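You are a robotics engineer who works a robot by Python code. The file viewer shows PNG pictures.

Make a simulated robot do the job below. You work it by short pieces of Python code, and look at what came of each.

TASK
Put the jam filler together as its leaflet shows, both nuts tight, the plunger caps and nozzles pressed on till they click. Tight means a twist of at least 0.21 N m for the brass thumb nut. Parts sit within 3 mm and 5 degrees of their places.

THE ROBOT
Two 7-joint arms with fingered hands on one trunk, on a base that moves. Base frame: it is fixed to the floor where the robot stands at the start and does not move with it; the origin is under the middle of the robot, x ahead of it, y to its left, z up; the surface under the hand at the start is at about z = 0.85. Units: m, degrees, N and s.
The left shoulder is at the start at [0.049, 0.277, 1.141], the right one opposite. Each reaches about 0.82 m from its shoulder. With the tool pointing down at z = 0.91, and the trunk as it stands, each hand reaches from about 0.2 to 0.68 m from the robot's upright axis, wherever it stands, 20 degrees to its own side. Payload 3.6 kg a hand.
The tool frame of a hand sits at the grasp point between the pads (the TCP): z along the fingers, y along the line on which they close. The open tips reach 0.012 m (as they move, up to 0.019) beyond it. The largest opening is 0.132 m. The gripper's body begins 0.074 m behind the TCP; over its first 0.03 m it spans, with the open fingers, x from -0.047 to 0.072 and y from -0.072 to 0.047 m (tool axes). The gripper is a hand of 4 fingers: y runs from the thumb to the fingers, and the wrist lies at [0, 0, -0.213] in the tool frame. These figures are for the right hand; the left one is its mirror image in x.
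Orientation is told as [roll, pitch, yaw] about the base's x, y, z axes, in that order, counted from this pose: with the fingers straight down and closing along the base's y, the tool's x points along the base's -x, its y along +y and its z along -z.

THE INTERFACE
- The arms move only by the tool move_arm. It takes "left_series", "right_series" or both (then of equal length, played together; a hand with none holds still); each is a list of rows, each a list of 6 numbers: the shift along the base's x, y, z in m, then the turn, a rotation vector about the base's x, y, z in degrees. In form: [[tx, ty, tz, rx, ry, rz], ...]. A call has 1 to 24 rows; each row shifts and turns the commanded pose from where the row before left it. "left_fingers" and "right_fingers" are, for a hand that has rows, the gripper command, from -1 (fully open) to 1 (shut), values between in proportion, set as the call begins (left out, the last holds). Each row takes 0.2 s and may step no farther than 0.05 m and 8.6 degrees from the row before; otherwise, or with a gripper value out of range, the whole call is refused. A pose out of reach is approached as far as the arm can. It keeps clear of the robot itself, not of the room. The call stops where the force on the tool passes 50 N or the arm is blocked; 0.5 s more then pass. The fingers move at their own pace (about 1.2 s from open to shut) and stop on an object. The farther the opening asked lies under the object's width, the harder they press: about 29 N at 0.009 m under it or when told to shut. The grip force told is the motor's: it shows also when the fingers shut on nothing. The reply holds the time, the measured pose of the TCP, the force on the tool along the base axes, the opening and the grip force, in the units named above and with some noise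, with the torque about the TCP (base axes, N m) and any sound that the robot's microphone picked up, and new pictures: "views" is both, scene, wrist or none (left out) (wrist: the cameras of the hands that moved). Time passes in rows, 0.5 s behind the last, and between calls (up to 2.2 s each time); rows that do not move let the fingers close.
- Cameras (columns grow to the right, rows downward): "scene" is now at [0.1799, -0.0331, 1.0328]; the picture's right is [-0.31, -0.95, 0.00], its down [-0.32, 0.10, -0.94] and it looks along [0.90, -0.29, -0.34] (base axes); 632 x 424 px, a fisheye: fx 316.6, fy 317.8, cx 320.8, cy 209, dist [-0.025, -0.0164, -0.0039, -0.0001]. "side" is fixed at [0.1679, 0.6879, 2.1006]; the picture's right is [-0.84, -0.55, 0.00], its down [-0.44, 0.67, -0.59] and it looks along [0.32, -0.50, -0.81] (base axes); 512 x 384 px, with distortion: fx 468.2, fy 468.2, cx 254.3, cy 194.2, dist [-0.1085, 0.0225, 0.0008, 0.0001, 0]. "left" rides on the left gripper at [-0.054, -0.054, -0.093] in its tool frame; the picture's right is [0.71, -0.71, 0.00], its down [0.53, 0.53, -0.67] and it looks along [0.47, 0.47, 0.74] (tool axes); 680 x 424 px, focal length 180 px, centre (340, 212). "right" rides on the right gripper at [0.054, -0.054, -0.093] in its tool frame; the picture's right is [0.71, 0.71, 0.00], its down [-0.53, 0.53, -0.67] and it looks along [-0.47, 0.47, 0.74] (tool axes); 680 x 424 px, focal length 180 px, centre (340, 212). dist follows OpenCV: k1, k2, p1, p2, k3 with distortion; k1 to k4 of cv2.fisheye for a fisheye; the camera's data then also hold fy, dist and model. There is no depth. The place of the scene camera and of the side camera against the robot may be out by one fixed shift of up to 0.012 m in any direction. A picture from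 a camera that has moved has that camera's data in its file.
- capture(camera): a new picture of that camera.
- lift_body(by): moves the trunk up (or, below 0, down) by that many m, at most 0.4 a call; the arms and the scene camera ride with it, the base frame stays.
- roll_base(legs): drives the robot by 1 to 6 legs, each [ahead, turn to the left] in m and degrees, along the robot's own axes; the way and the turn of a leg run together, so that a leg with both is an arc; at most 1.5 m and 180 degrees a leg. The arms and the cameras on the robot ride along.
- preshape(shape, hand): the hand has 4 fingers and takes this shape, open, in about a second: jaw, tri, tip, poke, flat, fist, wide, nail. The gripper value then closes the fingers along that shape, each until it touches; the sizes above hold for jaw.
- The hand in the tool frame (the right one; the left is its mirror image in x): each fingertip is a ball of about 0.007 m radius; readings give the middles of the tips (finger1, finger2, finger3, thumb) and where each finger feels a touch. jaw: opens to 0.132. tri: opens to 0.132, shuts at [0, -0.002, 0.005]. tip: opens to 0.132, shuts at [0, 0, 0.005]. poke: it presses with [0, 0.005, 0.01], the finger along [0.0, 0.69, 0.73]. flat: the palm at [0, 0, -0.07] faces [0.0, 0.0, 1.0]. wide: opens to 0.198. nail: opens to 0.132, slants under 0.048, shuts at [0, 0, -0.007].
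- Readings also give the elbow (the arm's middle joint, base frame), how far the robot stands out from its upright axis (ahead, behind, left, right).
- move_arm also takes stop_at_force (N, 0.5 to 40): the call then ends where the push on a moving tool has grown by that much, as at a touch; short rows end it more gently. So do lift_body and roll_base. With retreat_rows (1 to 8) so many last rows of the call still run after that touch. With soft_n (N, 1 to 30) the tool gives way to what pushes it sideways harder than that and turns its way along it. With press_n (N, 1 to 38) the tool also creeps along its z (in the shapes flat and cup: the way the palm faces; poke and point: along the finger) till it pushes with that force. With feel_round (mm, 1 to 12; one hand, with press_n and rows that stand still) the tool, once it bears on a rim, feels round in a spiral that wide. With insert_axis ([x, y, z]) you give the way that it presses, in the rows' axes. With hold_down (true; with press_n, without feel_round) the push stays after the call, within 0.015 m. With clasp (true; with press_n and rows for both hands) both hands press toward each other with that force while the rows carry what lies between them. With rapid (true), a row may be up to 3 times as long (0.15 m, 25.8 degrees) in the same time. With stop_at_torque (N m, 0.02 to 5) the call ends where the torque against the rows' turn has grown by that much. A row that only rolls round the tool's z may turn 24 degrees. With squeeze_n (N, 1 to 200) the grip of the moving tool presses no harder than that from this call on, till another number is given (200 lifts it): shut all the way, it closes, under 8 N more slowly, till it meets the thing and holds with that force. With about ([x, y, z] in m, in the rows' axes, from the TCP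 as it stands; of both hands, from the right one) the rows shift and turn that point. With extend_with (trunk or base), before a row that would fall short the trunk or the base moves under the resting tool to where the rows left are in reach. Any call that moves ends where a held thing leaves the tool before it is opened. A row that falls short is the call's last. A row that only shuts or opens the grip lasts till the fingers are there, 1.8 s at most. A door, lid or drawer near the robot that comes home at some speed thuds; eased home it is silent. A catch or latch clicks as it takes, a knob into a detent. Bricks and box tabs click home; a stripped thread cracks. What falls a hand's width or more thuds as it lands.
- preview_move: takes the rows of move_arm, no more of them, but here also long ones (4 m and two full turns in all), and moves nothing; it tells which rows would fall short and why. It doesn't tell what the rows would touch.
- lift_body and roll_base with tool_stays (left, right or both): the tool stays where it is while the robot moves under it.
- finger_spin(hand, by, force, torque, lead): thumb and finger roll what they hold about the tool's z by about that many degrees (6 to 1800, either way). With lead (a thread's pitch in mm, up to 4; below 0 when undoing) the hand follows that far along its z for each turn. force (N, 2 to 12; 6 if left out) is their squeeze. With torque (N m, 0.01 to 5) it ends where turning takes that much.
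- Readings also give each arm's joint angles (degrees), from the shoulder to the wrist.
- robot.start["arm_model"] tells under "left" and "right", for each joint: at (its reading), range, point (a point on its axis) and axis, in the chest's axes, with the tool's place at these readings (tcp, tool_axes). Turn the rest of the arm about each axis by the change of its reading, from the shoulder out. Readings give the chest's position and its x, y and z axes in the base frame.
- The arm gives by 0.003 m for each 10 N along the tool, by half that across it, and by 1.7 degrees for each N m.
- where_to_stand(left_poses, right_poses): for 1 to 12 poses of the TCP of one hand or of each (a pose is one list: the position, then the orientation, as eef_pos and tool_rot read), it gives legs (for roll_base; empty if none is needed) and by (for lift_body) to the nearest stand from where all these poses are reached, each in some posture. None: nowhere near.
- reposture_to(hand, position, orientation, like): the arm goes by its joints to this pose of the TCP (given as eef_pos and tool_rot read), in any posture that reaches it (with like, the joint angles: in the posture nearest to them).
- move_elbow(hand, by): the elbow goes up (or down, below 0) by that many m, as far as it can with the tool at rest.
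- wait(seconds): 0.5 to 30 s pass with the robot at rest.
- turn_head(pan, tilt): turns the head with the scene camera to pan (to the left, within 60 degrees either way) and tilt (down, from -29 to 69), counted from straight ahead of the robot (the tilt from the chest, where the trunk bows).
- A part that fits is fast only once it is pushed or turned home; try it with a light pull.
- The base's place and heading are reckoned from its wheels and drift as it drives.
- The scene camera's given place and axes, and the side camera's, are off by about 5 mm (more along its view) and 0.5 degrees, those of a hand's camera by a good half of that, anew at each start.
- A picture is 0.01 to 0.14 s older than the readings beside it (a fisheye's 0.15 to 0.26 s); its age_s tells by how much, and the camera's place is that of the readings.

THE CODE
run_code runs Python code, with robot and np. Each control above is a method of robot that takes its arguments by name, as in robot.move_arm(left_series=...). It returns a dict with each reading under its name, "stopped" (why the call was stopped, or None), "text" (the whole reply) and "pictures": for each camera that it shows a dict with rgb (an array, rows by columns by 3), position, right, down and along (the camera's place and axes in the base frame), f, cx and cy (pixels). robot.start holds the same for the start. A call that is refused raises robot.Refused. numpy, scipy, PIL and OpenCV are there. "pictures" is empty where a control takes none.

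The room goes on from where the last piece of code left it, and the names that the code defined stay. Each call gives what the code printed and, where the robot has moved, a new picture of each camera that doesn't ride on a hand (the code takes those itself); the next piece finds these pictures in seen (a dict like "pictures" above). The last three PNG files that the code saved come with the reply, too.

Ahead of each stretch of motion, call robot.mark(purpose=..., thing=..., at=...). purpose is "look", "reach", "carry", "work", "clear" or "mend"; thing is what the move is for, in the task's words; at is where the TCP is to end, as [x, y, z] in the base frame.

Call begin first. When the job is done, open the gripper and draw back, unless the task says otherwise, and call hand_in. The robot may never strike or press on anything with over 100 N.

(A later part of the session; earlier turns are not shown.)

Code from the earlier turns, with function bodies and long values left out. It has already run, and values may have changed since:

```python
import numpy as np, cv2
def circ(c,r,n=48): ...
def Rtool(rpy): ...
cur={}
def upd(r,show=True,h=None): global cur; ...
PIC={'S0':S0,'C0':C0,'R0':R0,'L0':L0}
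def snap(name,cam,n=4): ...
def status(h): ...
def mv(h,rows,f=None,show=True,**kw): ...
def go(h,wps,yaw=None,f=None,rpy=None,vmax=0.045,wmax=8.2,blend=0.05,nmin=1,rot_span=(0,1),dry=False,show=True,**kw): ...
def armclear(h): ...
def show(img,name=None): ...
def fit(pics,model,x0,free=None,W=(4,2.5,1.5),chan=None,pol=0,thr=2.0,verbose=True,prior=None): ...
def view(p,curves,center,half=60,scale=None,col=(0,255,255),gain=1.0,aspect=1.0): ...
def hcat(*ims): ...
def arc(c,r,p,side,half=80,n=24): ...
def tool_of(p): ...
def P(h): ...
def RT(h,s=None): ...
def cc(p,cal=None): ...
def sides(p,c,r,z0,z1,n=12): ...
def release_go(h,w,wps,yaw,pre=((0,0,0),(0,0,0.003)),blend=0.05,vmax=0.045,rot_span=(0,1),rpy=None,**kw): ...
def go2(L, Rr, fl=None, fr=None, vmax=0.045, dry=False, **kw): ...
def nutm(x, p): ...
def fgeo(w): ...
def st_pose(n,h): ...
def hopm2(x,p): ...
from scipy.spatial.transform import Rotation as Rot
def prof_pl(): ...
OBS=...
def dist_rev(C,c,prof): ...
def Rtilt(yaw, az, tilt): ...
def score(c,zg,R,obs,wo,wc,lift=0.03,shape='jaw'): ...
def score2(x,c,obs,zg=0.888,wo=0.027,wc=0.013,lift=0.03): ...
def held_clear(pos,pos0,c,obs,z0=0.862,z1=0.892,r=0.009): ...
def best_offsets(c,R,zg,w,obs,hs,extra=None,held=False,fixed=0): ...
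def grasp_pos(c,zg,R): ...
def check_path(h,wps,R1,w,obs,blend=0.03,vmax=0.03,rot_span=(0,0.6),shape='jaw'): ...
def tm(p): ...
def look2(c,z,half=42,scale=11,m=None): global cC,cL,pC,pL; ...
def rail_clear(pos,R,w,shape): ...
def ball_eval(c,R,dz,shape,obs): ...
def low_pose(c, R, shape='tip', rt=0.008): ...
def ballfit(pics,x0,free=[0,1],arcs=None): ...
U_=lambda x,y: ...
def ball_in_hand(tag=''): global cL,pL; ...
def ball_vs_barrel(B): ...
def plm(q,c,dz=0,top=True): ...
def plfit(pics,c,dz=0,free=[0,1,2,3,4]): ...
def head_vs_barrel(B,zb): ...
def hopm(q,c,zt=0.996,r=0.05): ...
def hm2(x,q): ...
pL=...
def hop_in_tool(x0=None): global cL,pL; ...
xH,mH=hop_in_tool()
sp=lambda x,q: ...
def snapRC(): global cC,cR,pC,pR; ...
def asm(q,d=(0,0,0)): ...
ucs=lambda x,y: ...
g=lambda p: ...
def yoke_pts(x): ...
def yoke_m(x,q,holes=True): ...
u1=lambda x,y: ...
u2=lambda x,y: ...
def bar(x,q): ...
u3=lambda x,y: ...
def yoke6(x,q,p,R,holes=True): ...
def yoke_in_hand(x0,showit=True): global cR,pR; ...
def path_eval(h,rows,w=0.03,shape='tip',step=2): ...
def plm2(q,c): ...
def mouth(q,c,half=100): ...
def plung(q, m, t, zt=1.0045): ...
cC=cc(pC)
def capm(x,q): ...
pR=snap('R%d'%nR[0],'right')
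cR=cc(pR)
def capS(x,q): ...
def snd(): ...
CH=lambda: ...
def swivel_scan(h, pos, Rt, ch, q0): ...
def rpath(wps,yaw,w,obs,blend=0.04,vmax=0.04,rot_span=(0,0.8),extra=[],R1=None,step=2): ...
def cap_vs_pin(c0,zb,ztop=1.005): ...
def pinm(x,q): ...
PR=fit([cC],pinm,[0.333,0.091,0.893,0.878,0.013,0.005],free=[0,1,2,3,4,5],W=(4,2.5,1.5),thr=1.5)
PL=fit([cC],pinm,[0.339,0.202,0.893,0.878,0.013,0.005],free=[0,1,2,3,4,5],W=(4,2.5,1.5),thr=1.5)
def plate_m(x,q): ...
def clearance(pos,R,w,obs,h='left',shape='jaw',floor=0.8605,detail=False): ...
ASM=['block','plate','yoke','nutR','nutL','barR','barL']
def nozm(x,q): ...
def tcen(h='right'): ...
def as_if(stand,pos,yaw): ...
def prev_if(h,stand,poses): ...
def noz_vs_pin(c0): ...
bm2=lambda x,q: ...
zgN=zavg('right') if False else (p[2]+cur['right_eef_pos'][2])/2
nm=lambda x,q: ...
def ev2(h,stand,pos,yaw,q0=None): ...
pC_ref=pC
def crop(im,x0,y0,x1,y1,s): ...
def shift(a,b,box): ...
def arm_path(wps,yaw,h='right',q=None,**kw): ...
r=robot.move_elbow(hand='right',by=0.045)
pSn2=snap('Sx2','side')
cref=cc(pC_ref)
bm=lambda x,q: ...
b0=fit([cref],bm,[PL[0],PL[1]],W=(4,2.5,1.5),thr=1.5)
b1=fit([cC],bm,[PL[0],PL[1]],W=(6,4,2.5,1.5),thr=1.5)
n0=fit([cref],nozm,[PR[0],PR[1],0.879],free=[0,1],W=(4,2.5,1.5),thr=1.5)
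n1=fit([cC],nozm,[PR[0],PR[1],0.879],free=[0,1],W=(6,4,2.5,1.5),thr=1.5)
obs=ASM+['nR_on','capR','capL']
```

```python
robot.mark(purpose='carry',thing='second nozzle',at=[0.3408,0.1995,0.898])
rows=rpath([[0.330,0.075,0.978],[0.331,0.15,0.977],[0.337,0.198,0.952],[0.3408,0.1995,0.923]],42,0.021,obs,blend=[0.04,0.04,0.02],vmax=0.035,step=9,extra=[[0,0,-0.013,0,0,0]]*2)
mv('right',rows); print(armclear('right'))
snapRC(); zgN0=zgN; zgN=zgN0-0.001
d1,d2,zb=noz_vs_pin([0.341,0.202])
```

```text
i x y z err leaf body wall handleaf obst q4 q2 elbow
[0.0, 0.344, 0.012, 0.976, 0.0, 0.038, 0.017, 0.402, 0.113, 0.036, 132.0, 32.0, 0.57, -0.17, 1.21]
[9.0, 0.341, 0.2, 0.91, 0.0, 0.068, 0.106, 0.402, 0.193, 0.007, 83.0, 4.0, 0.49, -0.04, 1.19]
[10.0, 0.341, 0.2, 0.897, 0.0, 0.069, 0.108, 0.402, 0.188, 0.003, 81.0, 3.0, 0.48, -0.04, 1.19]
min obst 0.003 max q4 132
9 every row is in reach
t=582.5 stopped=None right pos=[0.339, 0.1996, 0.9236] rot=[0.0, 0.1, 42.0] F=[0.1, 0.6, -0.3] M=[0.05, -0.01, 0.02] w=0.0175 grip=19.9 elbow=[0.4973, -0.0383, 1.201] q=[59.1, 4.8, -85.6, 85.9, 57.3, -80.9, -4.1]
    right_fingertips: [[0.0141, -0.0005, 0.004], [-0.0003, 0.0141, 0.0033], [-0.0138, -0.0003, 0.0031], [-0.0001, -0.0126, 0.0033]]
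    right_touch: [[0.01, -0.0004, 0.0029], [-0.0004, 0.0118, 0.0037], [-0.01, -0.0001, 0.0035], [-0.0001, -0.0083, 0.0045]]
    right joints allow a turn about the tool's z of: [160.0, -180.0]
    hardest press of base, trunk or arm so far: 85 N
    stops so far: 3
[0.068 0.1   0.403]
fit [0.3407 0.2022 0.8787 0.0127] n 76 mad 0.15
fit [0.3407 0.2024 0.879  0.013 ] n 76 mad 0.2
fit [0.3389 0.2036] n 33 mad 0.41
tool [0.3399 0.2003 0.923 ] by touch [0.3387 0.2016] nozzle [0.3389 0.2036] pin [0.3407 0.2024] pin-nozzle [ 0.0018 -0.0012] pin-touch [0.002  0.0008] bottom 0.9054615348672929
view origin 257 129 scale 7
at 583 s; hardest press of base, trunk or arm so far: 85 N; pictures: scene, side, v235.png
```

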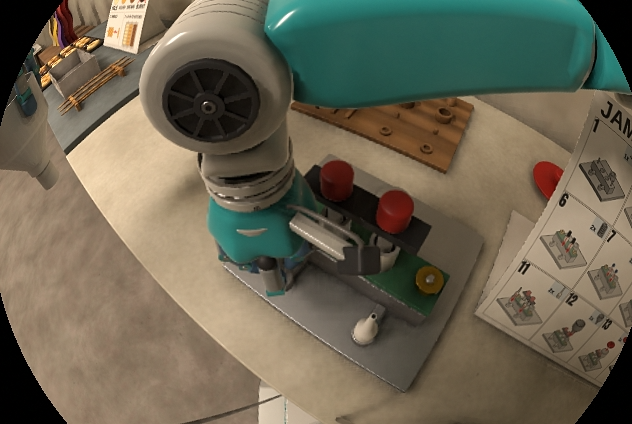

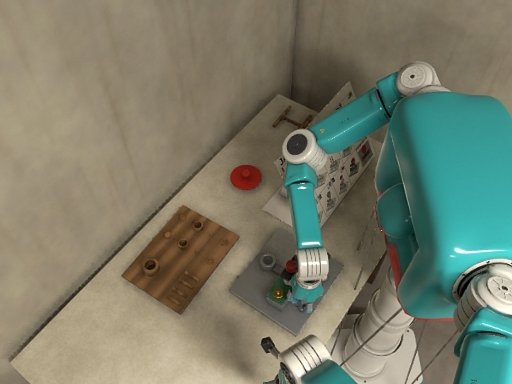

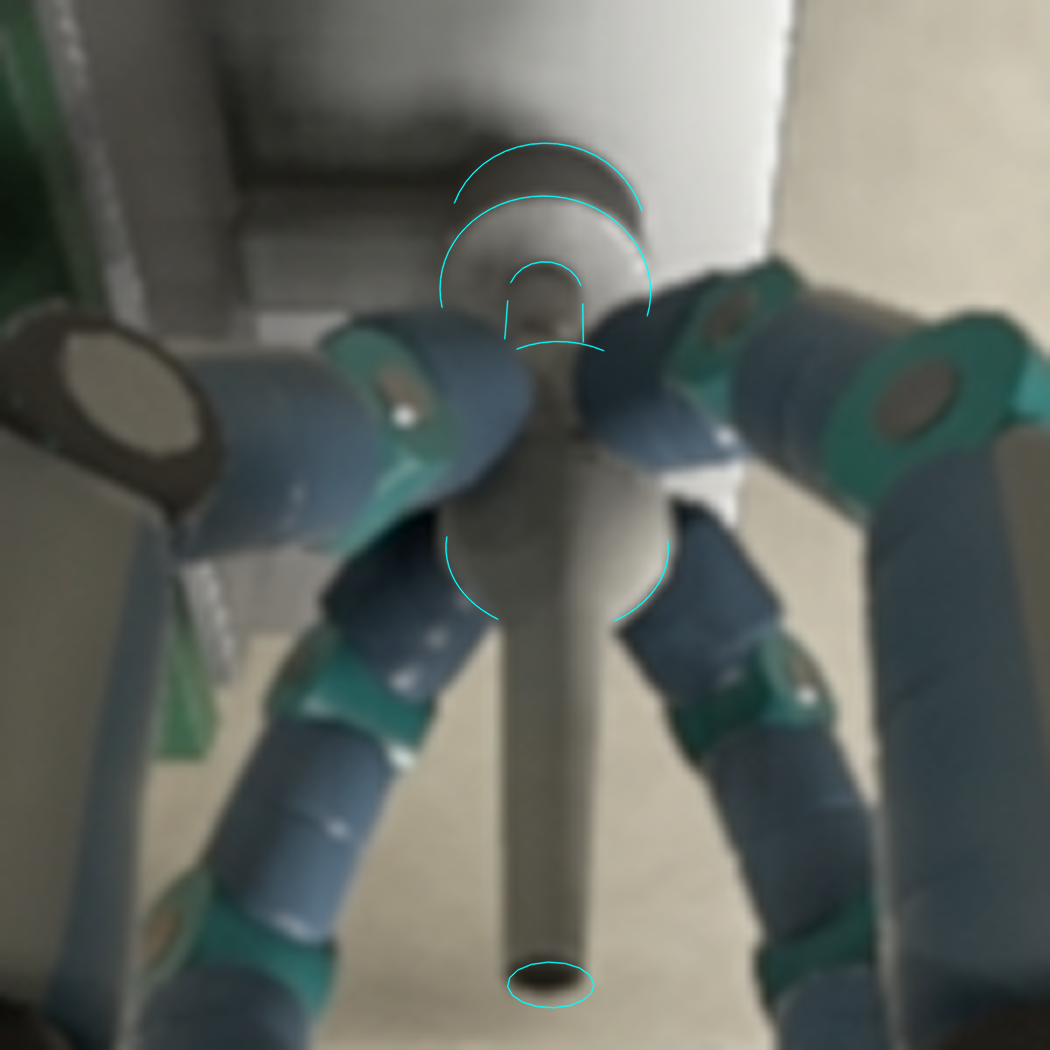

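```python
robot.mark(purpose='carry',thing='second nozzle',at=[0.3408,0.1992,0.898])
rows=[[0.0007,-0.0005,-0.004],[0.0006,-0.0004,-0.004],[0,0,-0.003]]+[[0,0,-0.002]]*4
mv('right',rows,stop_at_force=5); print(snd())
```

```text
t=584.4 stopped=None right pos=[0.3423, 0.1982, 0.9054] rot=[0.0, 0.1, 42.0] F=[-1.8, -1.7, 3.3] M=[-0.04, 0.03, 0.02] w=0.0175 grip=20.2 elbow=[0.4885, -0.0395, 1.1911] q=[57.7, 4.2, -86.8, 83.1, 56.3, -78.8, -5.5]
    right_fingertips: [[0.0141, -0.0005, 0.004], [-0.0003, 0.0141, 0.0033], [-0.0138, -0.0003, 0.0031], [-0.0001, -0.0126, 0.0033]]
    right_touch: [[0.0092, -0.0005, 0.0025], [0.0, 0.0122, 0.0044], [-0.01, -0.0002, 0.0031], [-0.0006, -0.0095, 0.0045]]
    right joints allow a turn about the tool's z of: [160.0, -170.0]
    hardest press of base, trunk or arm so far: 85 N
    stops so far: 3
[]
at 584 s; hardest press of base, trunk or arm so far: 85 N; pictures: scene, side
```

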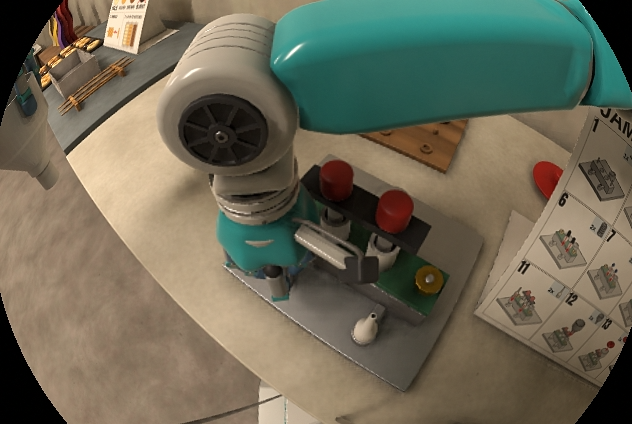

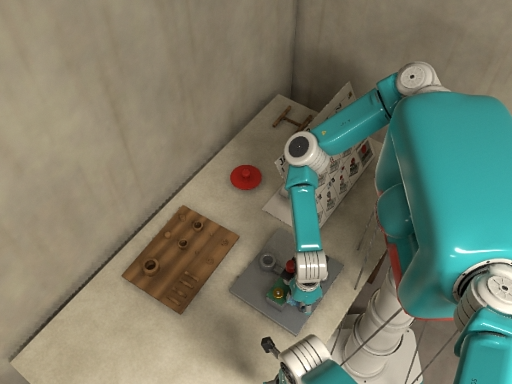

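```python
robot.mark(purpose='work',thing='second nozzle',at=[0.3416,0.198,0.897])
mv('right',[[-0.0002,-0.0001,-0.002]]*3+[[0,0,-0.0015]]*6,stop_at_force=15); print(snd())
```

```text
t=586.9 stopped=stopped in row 9 (right hand): the force on the tool changed by as much as was asked; the commanded pose now lies on the row's line, as far along as the tool got right pos=[0.3419, 0.1978, 0.8969] rot=[0.0, 0.1, 42.0] F=[-1.2, -1.9, 4.8] M=[-0.01, 0.01, 0.06] w=0.0177 grip=19.8 elbow=[0.4852, -0.0406, 1.1895] q=[57.0, 3.7, -87.3, 81.7, 55.7, -77.9, -6.1]
    right_fingertips: [[0.0141, -0.0005, 0.004], [-0.0003, 0.0141, 0.0033], [-0.0124, -0.0001, 0.0034], [-0.0001, -0.0126, 0.0033]]
    right_touch: [[0.0091, -0.0008, 0.0047], [0.0004, 0.0127, 0.0036], [-0.0103, -0.0002, 0.0032], [0.0001, -0.0094, 0.0044]]
    right joints allow a turn about the tool's z of: [150.0, -170.0]
    heard: snap
    hardest press of base, trunk or arm so far: 85 N
    stops so far: 3
    stopped in row 9 (right hand): the force on the tool changed by as much as was asked; the commanded pose now lies on the row's line, as far along as the tool got
['heard: snap']
at 587 s; hardest press of base, trunk or arm so far: 85 N; pictures: scene, side
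```

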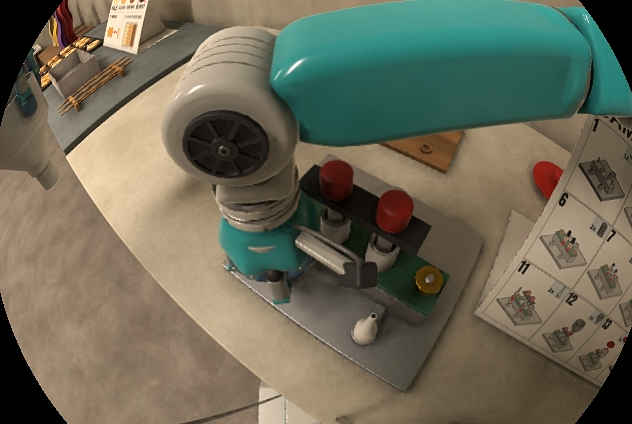

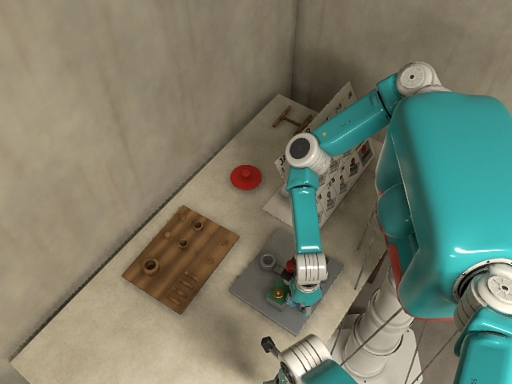

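```python
robot.mark(purpose='work',thing='second nozzle',at=[0.3419,0.1978,0.899])
mv('right',[[0,0,0.001]]*3+[[0,0,0]]*2,stop_at_force=8); print(snd())
p0=P('right'); ct=p0+RT('right')@tcen(); OBS['nL_on']=(np.array([0.3407,0.2008]),OBS['nL_on'][1]); print(ct)
obs=ASM+['nR_on','nL_on','capR','capL']
for w in (0.028,0.032,0.036):
    print(w,[clearance(p0+np.array([dx,dy,dz]),RT('right'),w,obs,'right',detail=True) for dx,dy,dz in ((0,0,0),(-0.001,0.001,0.015),(-0.004,0.002,0.04),(-0.005,0.002,0.065))])
```

```text
t=588.4 stopped=None right pos=[0.3419, 0.1977, 0.8973] rot=[0.0, 0.1, 42.0] F=[0.4, 0.7, -3.7] M=[-0.01, -0.02, 0.02] w=0.0176 grip=20.0 elbow=[0.4869, -0.042, 1.1874] q=[57.0, 3.8, -87.3, 82.0, 55.7, -78.1, -5.9]
    right_mean force: [0.09, 0.62, -2.96]
    right_fingertips: [[0.0141, -0.0005, 0.004], [-0.0003, 0.0141, 0.0033], [-0.0124, -0.0001, 0.0034], [-0.0001, -0.0126, 0.0033]]
    right_touch: [[0.0101, 0.0001, 0.0029], [0.0001, 0.0112, 0.0044], [-0.0096, 0.0002, 0.003], [-0.0002, -0.0082, 0.0048]]
    right joints allow a turn about the tool's z of: [150.0, -170.0]
    hardest press of base, trunk or arm so far: 85 N
    stops so far: 3
[]
[0.3412 0.1997 0.8975]
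0.028 [{'block': (2.6, 'f3'), 'plate': (-0.3, 'f3'), 'yoke': (7.5, 'palm'), 'nutL': (4.6, 'f3'), 'barL': (5.1, 'th'), 'nL_on': (-1.5, 'f2'), 'capL': (7.8, 'palm')}, {'block': (11.0, 'f3'), 'plate': (5.3, 'f3'), 'yoke': (10.3, 'palm'), 'nutL': (8.5, 'f3'), 'barL': (5.9, 'th'), 'nL_on': (2.0, 'f2'), 'capL': (8.8, 'palm')}, {'yoke': (9.5, 'th'), 'nutL': (19.3, 'f3'), 'barL': (11.6, 'th'), 'nL_on': (6.4, 'f3'), 'capL': (10.6, 'th')}, {'yoke': (10.3, 'th'), 'barL': (10.2, 'th'), 'nL_on': (9.6, 'f3'), 'capL': (9.4, 'th')}]
0.032 [{'block': (1.4, 'f3'), 'plate': (-1.3, 'f3'), 'yoke': (7.5, 'palm'), 'nutL': (3.8, 'f3'), 'barL': (4.5, 'th'), 'nL_on': (0.5, 'f2'), 'capL': (7.8, 'palm')}, {'block': (10.0, 'f3'), 'plate': (4.1, 'f3'), 'yoke': (10.3, 'palm'), 'nutL': (7.6, 'f3'), 'barL': (5.2, 'th'), 'nL_on': (3.7, 'f2'), 'capL': (8.8, 'palm')}, {'plate': (19.9, 'f3'), 'yoke': (8.7, 'th'), 'nutL': (18.1, 'f3'), 'barL': (11.0, 'th'), 'nL_on': (8.4, 'f3'), 'capL': (9.9, 'th')}, {'yoke': (9.6, 'th'), 'barL': (9.4, 'th'), 'nL_on': (11.2, 'f3'), 'capL': (8.6, 'th')}]
0.036 [{'block': (0.2, 'f3'), 'plate': (-2.3, 'f3'), 'yoke': (7.5, 'palm'), 'nutL': (3.0, 'f3'), 'barL': (3.9, 'th'), 'nL_on': (2.5, 'f2'), 'capL': (7.8, 'palm')}, {'block': (8.9, 'f3'), 'plate': (2.9, 'f3'), 'yoke': (10.3, 'palm'), 'nutL': (6.8, 'f3'), 'barL': (4.6, 'th'), 'nL_on': (5.5, 'f2'), 'capL': (8.8, 'palm')}, {'plate': (18.8, 'f3'), 'yoke': (7.8, 'th'), 'nutL': (17.1, 'f3'), 'barL': (10.4, 'th'), 'nL_on': (10.4, 'f3'), 'capL': (9.3, 'th')}, {'yoke': (8.9, 'th'), 'barL': (8.8, 'th'), 'nL_on': (13.0, 'f3'), 'capL': (7.9, 'th')}]
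at 588 s; hardest press of base, trunk or arm so far: 85 N; pictures: scene, side
```

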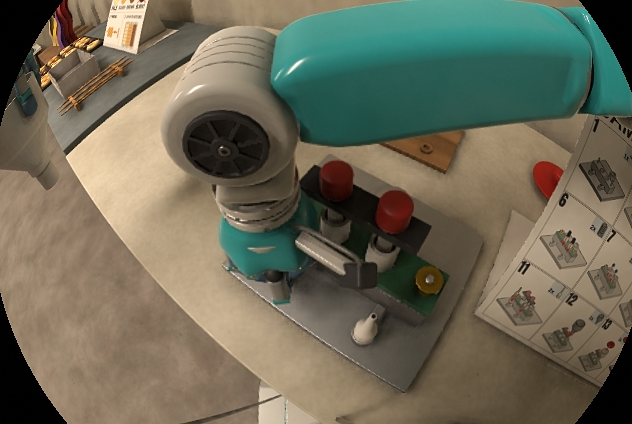

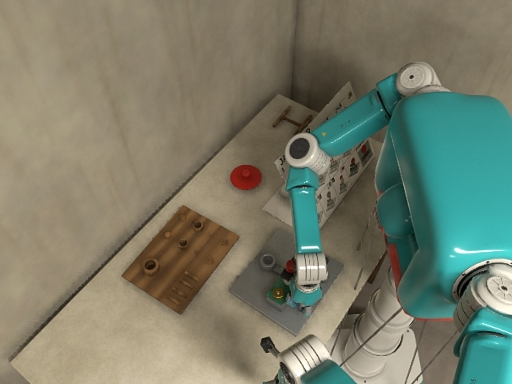

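```python
p0=P('right')
rows=rpath([[p0[0]-0.004,p0[1]+0.002,0.96],[0.34,0.2,1.045],[0.43,0.18,1.06],[0.51,0.15,1.05]],42,0.029,obs,blend=[0.02,0.03,0.04],vmax=0.04,step=1)
```

```text
i x y z err leaf body wall handleaf obst q4 q2 elbow
[0.0, 0.342, 0.199, 0.911, 0.0, 0.068, 0.106, 0.403, 0.193, -0.001, 83.0, 4.0, 0.49, -0.04, 1.19]
[1.0, 0.34, 0.2, 0.937, 0.0, 0.069, 0.095, 0.403, 0.205, 0.007, 87.0, 5.0, 0.5, -0.04, 1.2]
[2.0, 0.339, 0.201, 0.977, 0.0, 0.074, 0.079, 0.404, 0.222, 0.007, 92.0, 6.0, 0.51, -0.03, 1.22]
[3.0, 0.34, 0.2, 1.016, 0.0, 0.083, 0.068, 0.404, 0.234, 0.012, 97.0, 8.0, 0.52, -0.03, 1.24]
[4.0, 0.36, 0.196, 1.047, 0.0, 0.091, 0.077, 0.404, 0.23, 0.019, 100.0, 11.0, 0.53, -0.04, 1.25]
[5.0, 0.398, 0.187, 1.055, 0.0, 0.093, 0.101, 0.404, 0.206, 0.02, 101.0, 17.0, 0.55, -0.06, 1.26]
[6.0, 0.436, 0.177, 1.057, 0.0, 0.096, 0.128, 0.404, 0.176, 0.025, 101.0, 22.0, 0.57, -0.08, 1.27]
[7.0, 0.473, 0.164, 1.055, 0.0, 0.098, 0.156, 0.404, 0.142, 0.03, 100.0, 27.0, 0.58, -0.11, 1.27]
[8.0, 0.498, 0.155, 1.052, 0.0, 0.1, 0.176, 0.404, 0.119, 0.05, 100.0, 30.0, 0.59, -0.12, 1.27]
[9.0, 0.51, 0.15, 1.05, 0.0, 0.1, 0.183, 0.404, 0.108, 0.064, 99.0, 31.0, 0.59, -0.13, 1.28]
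[9.0, 0.51, 0.15, 1.05, 0.0, 0.1, 0.183, 0.404, 0.108, 0.064, 99.0, 31.0, 0.59, -0.13, 1.28]
min obst -0.001 max q4 101
10 every row is in reach
at 588 s; hardest press of base, trunk or arm so far: 85 N; pictures: scene, side
```

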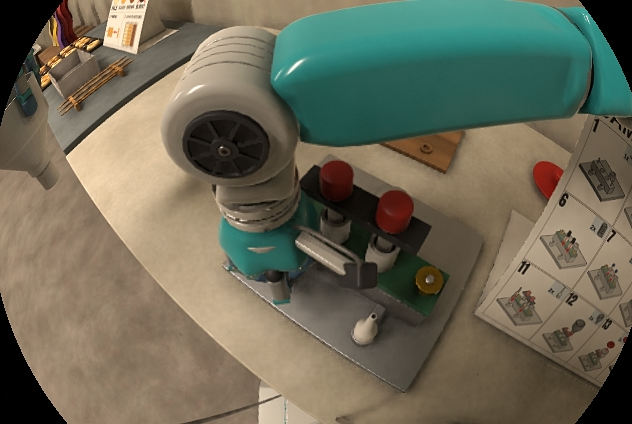

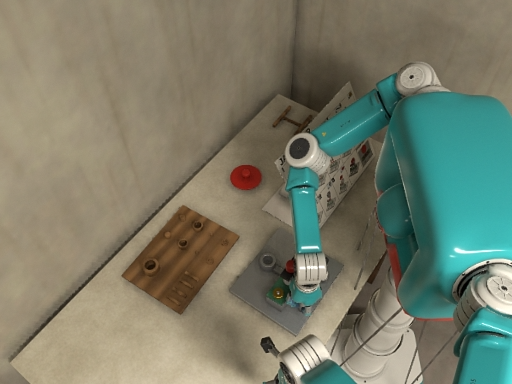

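```python
robot.mark(purpose='clear',thing='second nozzle',at=[0.339,0.2,1.0])
release_go('right',0.029,[[p0[0]-0.002,p0[1]+0.002,0.925],[p0[0]-0.005,p0[1]+0.002,0.975]],42,pre=((0,0,0),(-0.0005,0.001,0.001),(-0.0003,0.0005,0.003)),blend=0.01,vmax=0.028)
print(snd())
if not cur['stopped']:
    robot.mark(purpose='reach',thing='red lid',at=[0.727,-0.105,0.88])
    go('right',[[0.337,0.2,1.048],[0.43,0.18,1.06],[0.51,0.15,1.05]],yaw=42,vmax=0.042,blend=[0.03,0.04]); print(armclear('right'))
    snapRC(); show(view(cR,[circ([0.489,0.134,0.899],0.022,36)],[0.47,0.134,0.90],half=150,scale=4,gain=1.2))
```

```text
t=591.1 stopped=None right pos=[0.3374, 0.1991, 0.9766] rot=[0.0, -0.4, 41.9] F=[0.3, -0.2, 0.2] M=[-0.01, 0.0, -0.01] w=0.0301 grip=0.1 elbow=[0.5052, -0.0331, 1.2203] q=[62.6, 6.5, -81.2, 93.5, 60.1, -87.2, -0.5]
    right_fingertips: [[0.0207, -0.0004, 0.0048], [0.0004, 0.0208, 0.0052], [-0.0214, -0.0002, 0.005], [0.0003, -0.0213, 0.0052]]
    right joints allow a turn about the tool's z of: [170.0, -180.0]
    hardest press of base, trunk or arm so far: 85 N
    stops so far: 3
[]
t=593.4 stopped=None right pos=[0.51, 0.1507, 1.0484] rot=[0.2, 0.1, 42.0] F=[0.3, 0.0, 0.0] M=[-0.03, 0.04, -0.03] w=0.0301 grip=0.1 elbow=[0.5846, -0.131, 1.2728] q=[65.2, 31.0, -69.3, 99.2, 71.3, -89.8, -21.0]
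    right_fingertips: [[0.0207, -0.0004, 0.0048], [0.0004, 0.0208, 0.0052], [-0.0214, -0.0002, 0.005], [0.0003, -0.0213, 0.0052]]
    right joints allow a turn about the tool's z of: [210.0, -150.0]
    hardest press of base, trunk or arm so far: 85 N
    stops so far: 3
[0.097 0.182 0.404]
view origin 218 0 scale 4
at 593 s; hardest press of base, trunk or arm so far: 85 N; pictures: scene, side, v236.png
```

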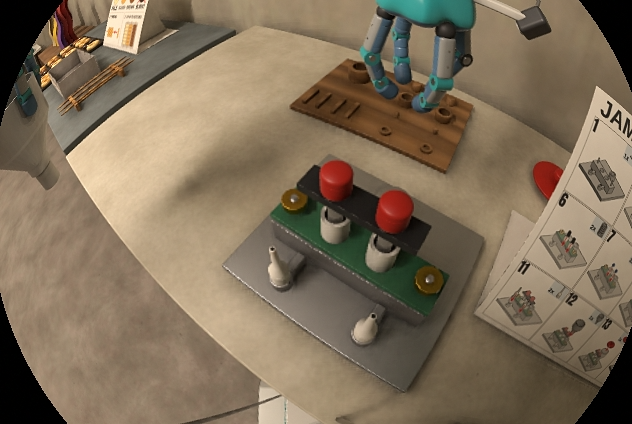

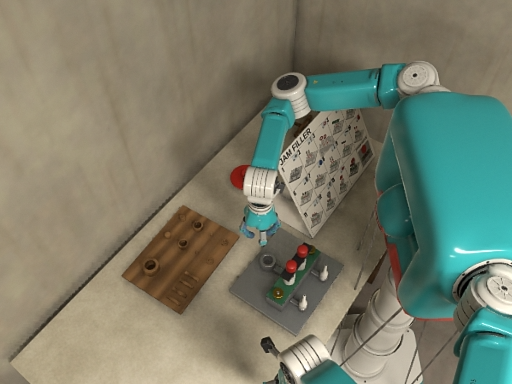

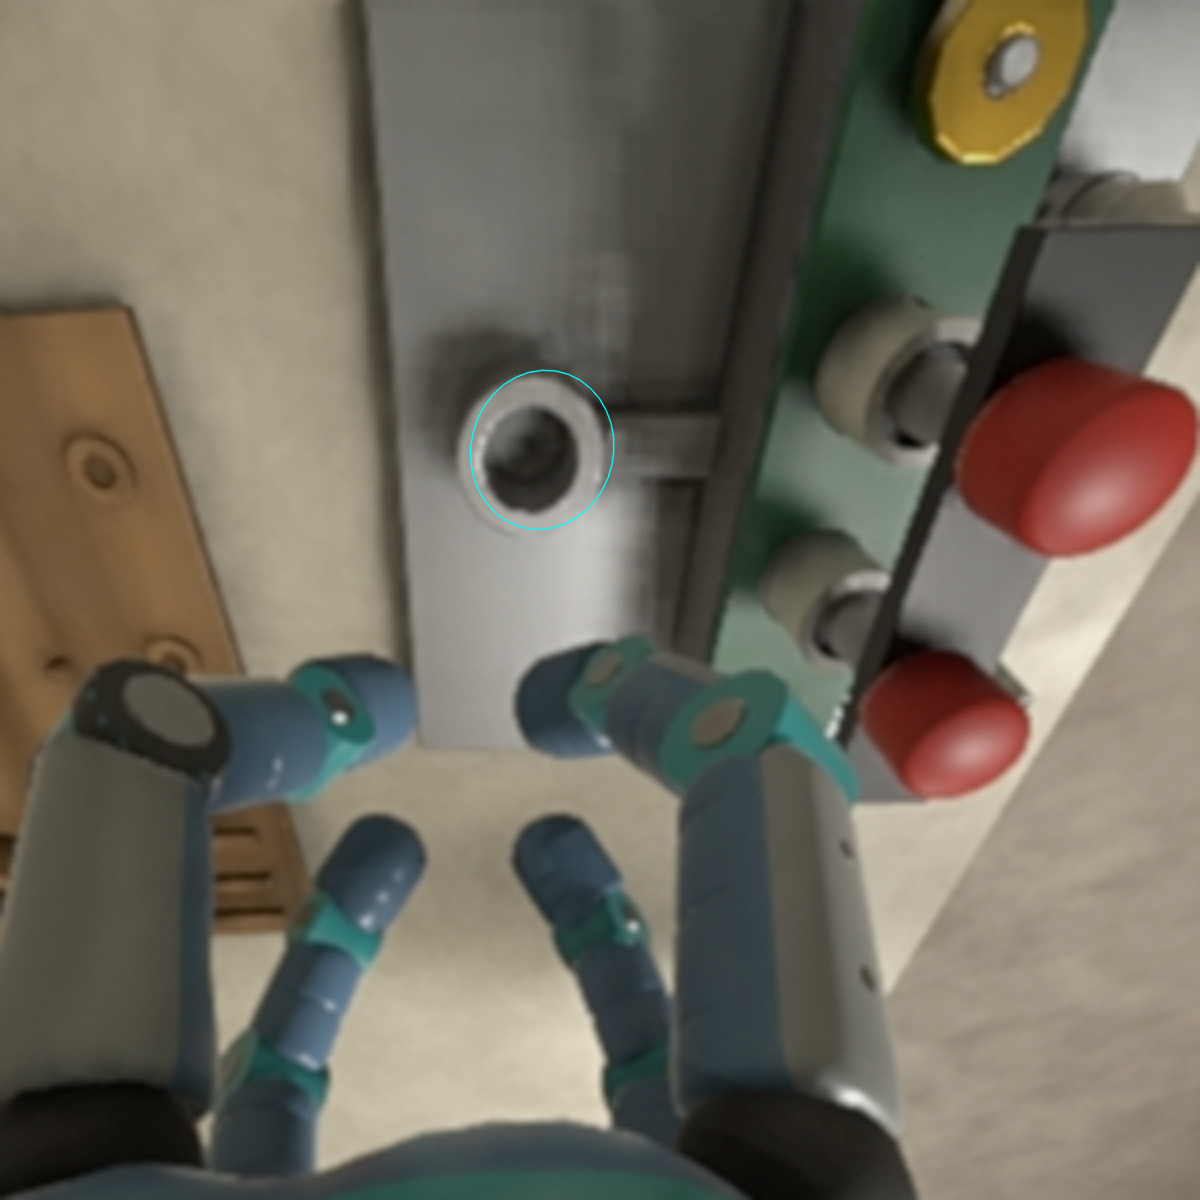

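```python
pR_sock=pR; cRs=cc(pR)
sm=lambda x,q:[circ([x[0],x[1],x[2]],x[3],40),circ([x[0],x[1],x[2]],x[4],40)]
xs=fit([cRs],sm,[0.492,0.135,0.899,0.022,0.015],free=[0,1,3,4],W=(4,2.5,1.5),thr=1.5); print(xs)
a=view(cRs,sm(xs,cRs),[xs[0],xs[1],0.899],half=40,scale=10,gain=1.3)
pSn=snap('Sx3','side'); cS=cc(pSn)
lm=lambda x,q:[circ([x[0],x[1],x[2]],x[3],48)]
b=view(cC,lm([0.727,-0.105,0.86,0.049],cC),[0.727,-0.105,0.86],half=40,scale=10,gain=1.3)
show(hcat(a,b)); show(pR['rgb'])
print(xH)
```

```text
fit [0.4924 0.1358 0.899  0.0223 0.0148] n 81 mad 0.11
[0.4924 0.1358 0.899  0.0223 0.0148]
view origin 310 75 scale 10
view origin 514 141 scale 10
[ 0.0011 -0.0004 -0.0197  0.0013 -0.0058]
at 593 s; hardest press of base, trunk or arm so far: 85 N; pictures: v237.png, v238.png
```

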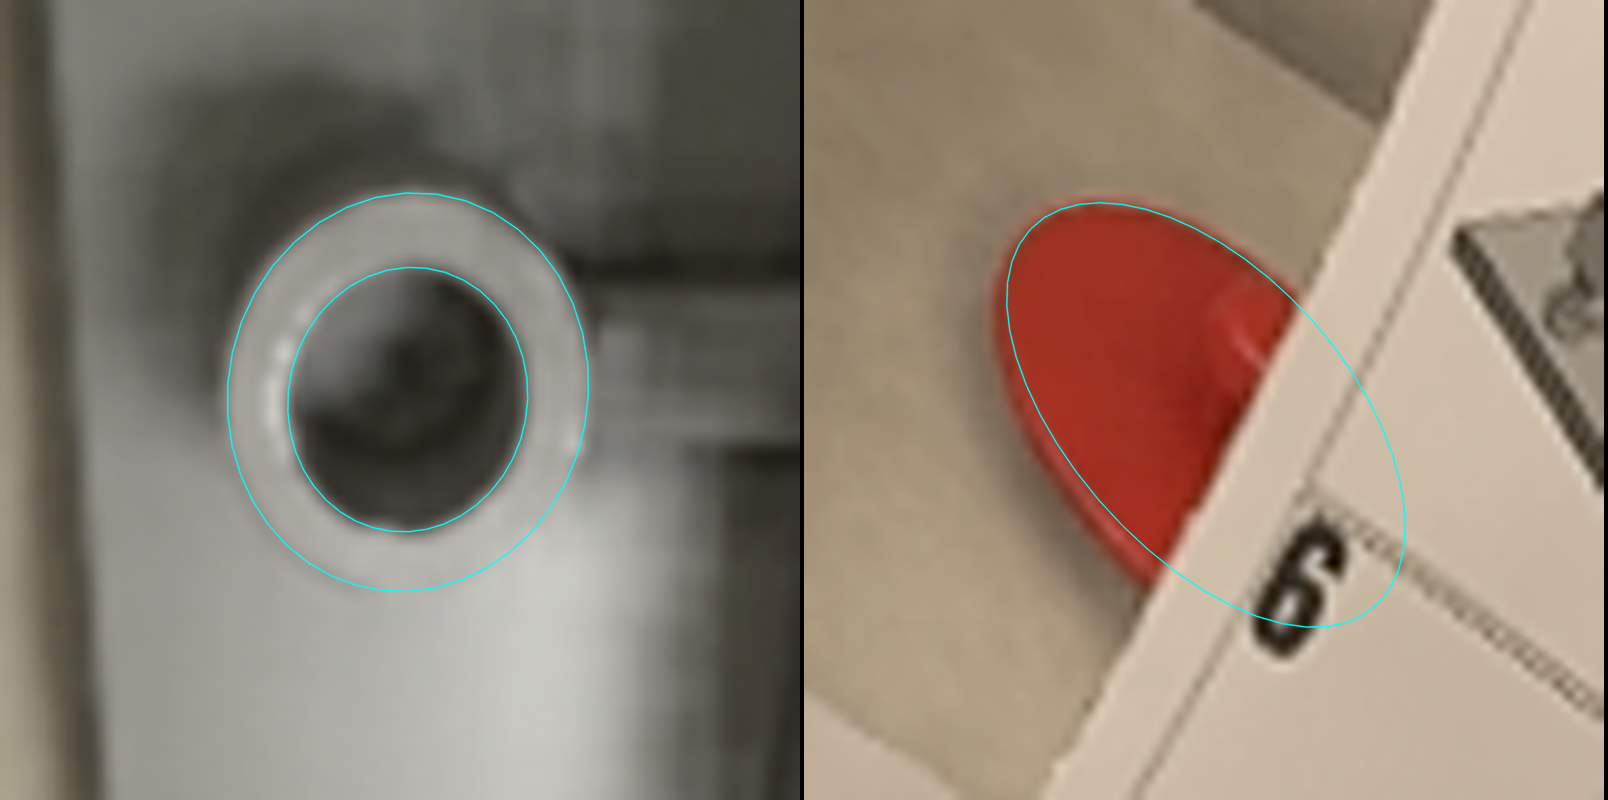

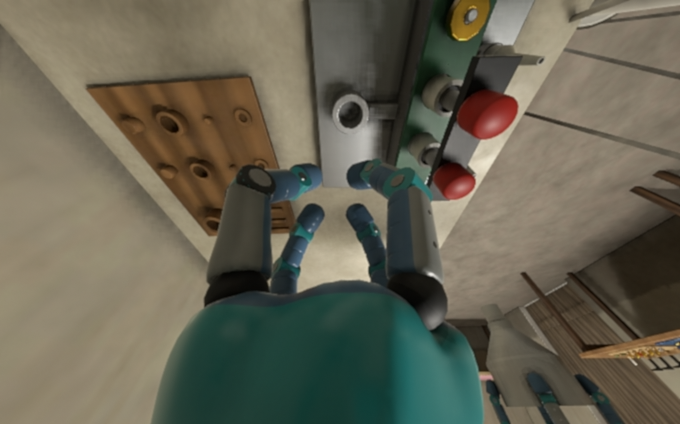

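```python
SK=np.array([0.492,0.1362])
xH2,mH=hop_in_tool(xH)
obs=ASM+['nR_on','nL_on','capR','capL']
wR=[[0.66,0.12,1.05],[0.735,0.03,1.03],[0.727,-0.10,0.99],[0.727,-0.103,0.94]]
rows=rpath(wR,42,0.05,obs,blend=[0.06,0.06,0.03],vmax=0.042,step=1,extra=[[0,0,-0.03,0,0,0]]*2)
wL=[[0.42,0.40,1.11],[0.50,0.25,1.075],[SK[0],SK[1],1.05],[SK[0],SK[1],1.03]]
arm_path(wL+[[SK[0],SK[1],0.987]],42,'left')
for w in (0.1,0.11,0.12,0.132):
    print(w,[clearance(np.array([SK[0],SK[1],z]),Rtool([0,0,42]),w,obs,'left',detail=True) for z in (0.987,1.01)])
```

```text
rim centre in tool [ 0.0009 -0.0005 -0.0194] tilt deg [ 0.07 -0.5 ]
i x y z err leaf body wall handleaf obst q4 q2 elbow
[0.0, 0.524, 0.147, 1.049, 0.0, 0.098, 0.187, 0.404, 0.098, 0.068, 98.0, 32.0, 0.59, -0.13, 1.27]
[1.0, 0.55, 0.142, 1.049, 0.0, 0.099, 0.196, 0.404, 0.081, 0.085, 95.0, 34.0, 0.59, -0.14, 1.28]
[2.0, 0.589, 0.134, 1.05, 0.0, 0.102, 0.208, 0.404, 0.066, 0.115, 90.0, 36.0, 0.6, -0.15, 1.28]
[3.0, 0.628, 0.124, 1.049, 0.0, 0.108, 0.217, 0.404, 0.066, 0.153, 85.0, 38.0, 0.6, -0.16, 1.29]
[4.0, 0.663, 0.106, 1.046, 0.0, 0.108, 0.226, 0.404, 0.076, 0.19, 80.0, 41.0, 0.6, -0.18, 1.29]
[5.0, 0.693, 0.08, 1.041, 0.0, 0.106, 0.234, 0.404, 0.091, 0.222, 78.0, 44.0, 0.61, -0.19, 1.29]
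[6.0, 0.716, 0.048, 1.034, 0.0, 0.104, 0.243, 0.403, 0.105, 0.22, 77.0, 47.0, 0.61, -0.22, 1.29]
[7.0, 0.729, 0.012, 1.024, 0.0, 0.101, 0.254, 0.376, 0.107, 0.21, 79.0, 52.0, 0.61, -0.24, 1.29]
[8.0, 0.731, -0.027, 1.013, 0.0, 0.097, 0.264, 0.344, 0.11, 0.199, 82.0, 57.0, 0.6, -0.28, 1.29]
[9.0, 0.729, -0.065, 1.001, 0.0, 0.097, 0.274, 0.313, 0.112, 0.187, 86.0, 62.0, 0.59, -0.31, 1.29]
[10.0, 0.727, -0.097, 0.979, 0.0, 0.092, 0.28, 0.291, 0.106, 0.165, 87.0, 65.0, 0.58, -0.33, 1.29]
[11.0, 0.727, -0.102, 0.953, 0.0, 0.076, 0.278, 0.294, 0.097, 0.14, 84.0, 63.0, 0.58, -0.33, 1.28]
[12.0, 0.727, -0.103, 0.94, 0.0, 0.068, 0.276, 0.297, 0.094, 0.126, 82.0, 62.0, 0.58, -0.32, 1.27]
[13.0, 0.727, -0.103, 0.91, 0.0, 0.05, 0.269, 0.306, 0.091, 0.096, 77.0, 58.0, 0.58, -0.31, 1.25]
[14.0, 0.727, -0.103, 0.88, 0.0, 0.032, 0.261, 0.318, 0.094, 0.066, 72.0, 55.0, 0.57, -0.3, 1.24]
[14.0, 0.727, -0.103, 0.88, 0.0, 0.032, 0.261, 0.318, 0.094, 0.066, 72.0, 55.0, 0.57, -0.3, 1.24]
min obst 0.066 max q4 98
13 every row is in reach
0 [0.236 0.465 1.122] 0.0 [0.546 0.204 0.87 ] [-0.005  0.551  1.471] [  97.   82. -111.  127.  -88.   61.  -34.]
1 [0.255 0.458 1.12 ] 0.0 [0.532 0.205 0.87 ] [0.016 0.551 1.471] [  97.   78. -110.  125.  -87.   61.  -32.]
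2 [0.282 0.449 1.119] 0.0 [0.511 0.208 0.87 ] [0.046 0.549 1.469] [  97.   73. -109.  121.  -86.   61.  -29.]
3 [0.309 0.439 1.117] 0.0 [0.491 0.212 0.87 ] [0.075 0.544 1.466] [  97.   67. -108.  117.  -84.   61.  -27.]
4 [0.336 0.43  1.115] 0.0 [0.471 0.215 0.87 ] [0.102 0.537 1.462] [  97.   62. -107.  113.  -83.   61.  -26.]
5 [0.363 0.42  1.114] 0.0 [0.451 0.218 0.87 ] [0.128 0.528 1.458] [  97.   57. -106.  108.  -81.   62.  -25.]
6 [0.391 0.41  1.112] 0.0 [0.432 0.219 0.87 ] [0.153 0.517 1.452] [  97.   52. -105.  102.  -79.   63.  -25.]
7 [0.416 0.397 1.109] 0.0 [0.411 0.217 0.87 ] [0.176 0.504 1.446] [  96.   47. -104.   97.  -78.   63.  -24.]
8 [0.434 0.375 1.104] 0.0 [0.384 0.211 0.87 ] [0.198 0.49  1.44 ] [  96.   42. -103.   94.  -78.   63.  -22.]
9 [0.447 0.35  1.098] 0.0 [0.356 0.205 0.87 ] [0.216 0.474 1.435] [  97.   38. -103.   92.  -78.   63.  -18.]
10 [0.46  0.325 1.092] 0.0 [0.327 0.198 0.87 ] [0.234 0.457 1.429] [  97.   33. -102.   89.  -77.   63.  -15.]
11 [0.474 0.3   1.087] 0.0 [0.299 0.19  0.87 ] [0.251 0.439 1.422] [  97.   29. -102.   86.  -77.   64.  -13.]
12 [0.487 0.275 1.081] 0.0 [0.271 0.183 0.87 ] [0.266 0.418 1.414] [  97.   24. -101.   82.  -77.   64.  -11.]
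13 [0.496 0.248 1.075] 0.0 [0.242 0.176 0.868] [0.279 0.398 1.407] [  97.   19. -101.   78.  -76.   64.   -9.]
14 [0.498 0.22  1.068] 0.0 [0.214 0.17  0.84 ] [0.288 0.379 1.402] [  97.   15. -101.   77.  -77.   64.   -6.]
15 [0.496 0.192 1.062] 0.0 [0.186 0.165 0.812] [0.296 0.361 1.398] [  97.   12. -101.   76.  -77.   63.   -2.]
16 [0.494 0.164 1.056] 0.0 [0.16  0.149 0.784] [0.303 0.342 1.393] [  98.    8. -101.   75.  -77.   63.    1.]
17 [0.492 0.138 1.044] 0.0 [0.134 0.134 0.758] [0.308 0.322 1.384] [  97.    4. -101.   73.  -78.   63.    3.]
18 [0.492 0.136 1.016] 0.0 [0.127 0.129 0.756] [0.309 0.315 1.364] [  94.    1. -103.   70.  -79.   61.    3.]
19 [0.492 0.136 0.997] 0.0 [0.123 0.125 0.756] [0.309 0.311 1.35 ] [  92.   -0. -104.   68.  -80.   60.    2.]
20 [0.492 0.136 0.987] 0.0 [0.122 0.124 0.756] [0.309 0.308 1.343] [  91.   -1. -105.   66.  -80.   59.    2.]
0.1 [{}, {}]
0.11 [{'capR': (19.3, 'f3'), 'capL': (19.8, 'f2')}, {'capR': (20.0, 'f3')}]
0.12 [{'yoke': (18.4, 'f2'), 'capR': (18.5, 'f3'), 'capL': (18.8, 'f2')}, {'capR': (18.9, 'f3'), 'capL': (19.3, 'f2')}]
0.132 [{'yoke': (14.9, 'f3'), 'capR': (17.9, 'f3'), 'capL': (17.9, 'f2')}, {'yoke': (19.3, 'f2'), 'capR': (18.0, 'f3'), 'capL': (18.2, 'f2')}]
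at 593 s; hardest press of base, trunk or arm so far: 85 N; pictures: scene, side
```

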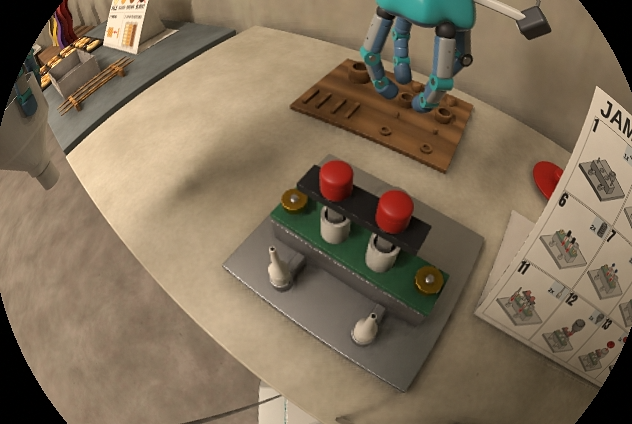

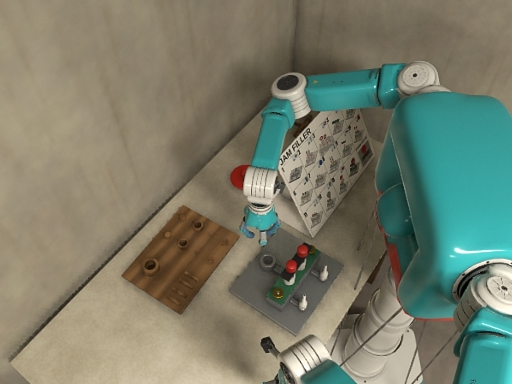

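```python
off=Rtool([0,0,42])@np.array([0.0009-0.5*np.pi/180*0.134*0.5,-0.0005,0]); print(off)
TH=SK-off[:2]
robot.mark(purpose='carry',thing='hopper',at=[TH[0],TH[1],0.987])
L=dict(wps=[[0.42,0.39,1.11],[0.50,0.25,1.075],[TH[0],TH[1],1.045],[TH[0],TH[1],1.027]],yaw=42,blend=[0.07,0.05,0.012],rot_span=(0,0.7))
Rr=dict(wps=[[0.66,0.12,1.05],[0.716,0.05,1.035]],yaw=42,blend=0.06)
go2(L,Rr,vmax=0.04,dry=True)
```

```text
[ 0.0001 -0.0006  0.    ]
rows 15
every row is in reach
left fingertips at the last pose, as now bent (base frame): [[0.53, 0.17, 1.022], [0.457, 0.174, 1.022], [0.451, 0.099, 1.021], [0.528, 0.095, 1.021]]
right fingertips at the last pose, as now bent (base frame): [[0.699, 0.035, 1.031], [0.701, 0.065, 1.031], [0.73, 0.063, 1.031], [0.729, 0.034, 1.031]]
at 593 s; hardest press of base, trunk or arm so far: 85 N; pictures: scene, side
```

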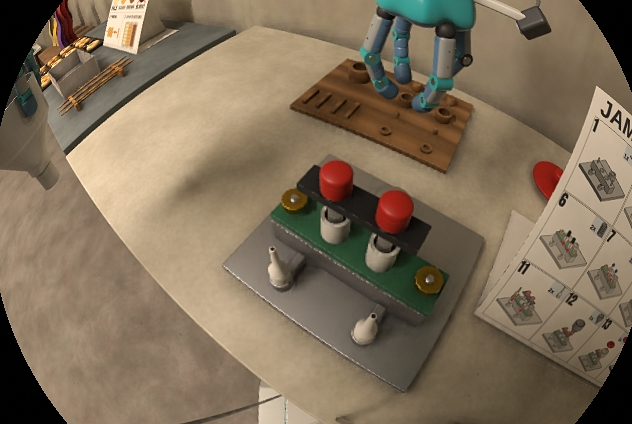

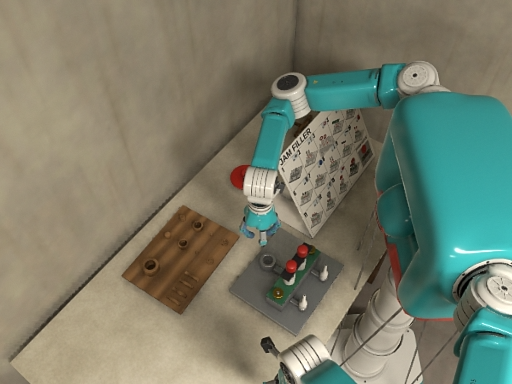

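```python
L['wps'][-1][2]=1.031; L['wps'][-2][2]=1.05
go2(L,Rr,vmax=0.04); print(armclear('right'),armclear('left'))
snapRC(); xH2,mH=hop_in_tool(xH)
p,R=tool_of(pL); Rh=R@Rot.from_rotvec([xH2[3],xH2[4],0]).as_matrix(); c=p+R@xH2[:3]; sp=c+Rh[:,2]*(0.115+0.0196); print(p,c,sp)
show(view(cR,sm(xs,cR)+[circ(sp,0.0148,30),circ(sp+[0,0,0.027],0.018,30),circ(c,0.05,48)],[SK[0],SK[1],0.93],half=70,scale=8,gain=1.3))
```

```text
rows 15
t=596.9 stopped=None left pos=[0.4919, 0.1372, 1.0307] rot=[0.1, 0.0, 41.8] F=[-0.4, -0.7, -2.0] M=[-0.03, -0.01, 0.01] w=0.0932 grip=13.7 elbow=[0.3067, 0.3211, 1.3761] q=[95.7, 2.5, -101.7, 71.8, -78.9, 62.3, 3.3]
    left_fingertips: [[-0.052, 0.0001, 0.0053], [-0.0003, 0.0508, 0.0047], [0.0537, 0.0, 0.0052], [-0.0001, -0.0536, 0.0064]]
    left_touch: [[-0.0488, -0.0001, 0.005], [0.0001, 0.0488, 0.0052], [0.05, 0.0005, 0.0064], [-0.0003, -0.0498, 0.0066]]
    left joints allow a turn about the tool's z of: [170.0, -110.0]
    right joints allow a turn about the tool's z of: [260.0, -110.0]
    hardest press of base, trunk or arm so far: 85 N
    stops so far: 3
t=596.9 stopped=None right pos=[0.7138, 0.0509, 1.0347] rot=[0.3, 0.0, 42.0] F=[0.8, 0.1, 0.7] M=[-0.01, 0.0, -0.02] w=0.0301 grip=0.1 elbow=[0.6079, -0.2164, 1.2974] q=[62.0, 47.5, -65.4, 77.6, 77.7, -82.0, -58.3]
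    right_fingertips: [[0.0207, -0.0004, 0.0048], [0.0004, 0.0208, 0.0052], [-0.0214, -0.0002, 0.005], [0.0003, -0.0213, 0.0052]]
    left joints allow a turn about the tool's z of: [170.0, -110.0]
    right joints allow a turn about the tool's z of: [260.0, -110.0]
    hardest press of base, trunk or arm so far: 85 N
    stops so far: 3
[0.104 0.243 0.402] [0.13  0.13  0.755]
rim centre in tool [ 0.0007 -0.0004 -0.0194] tilt deg [ 0.11 -0.44]
[0.4928 0.1365 1.0308] [0.4925 0.1356 1.0501] [0.4935 0.1364 0.9155]
view origin 429 125 scale 8
at 597 s; hardest press of base, trunk or arm so far: 85 N; pictures: scene, side, v239.png
```

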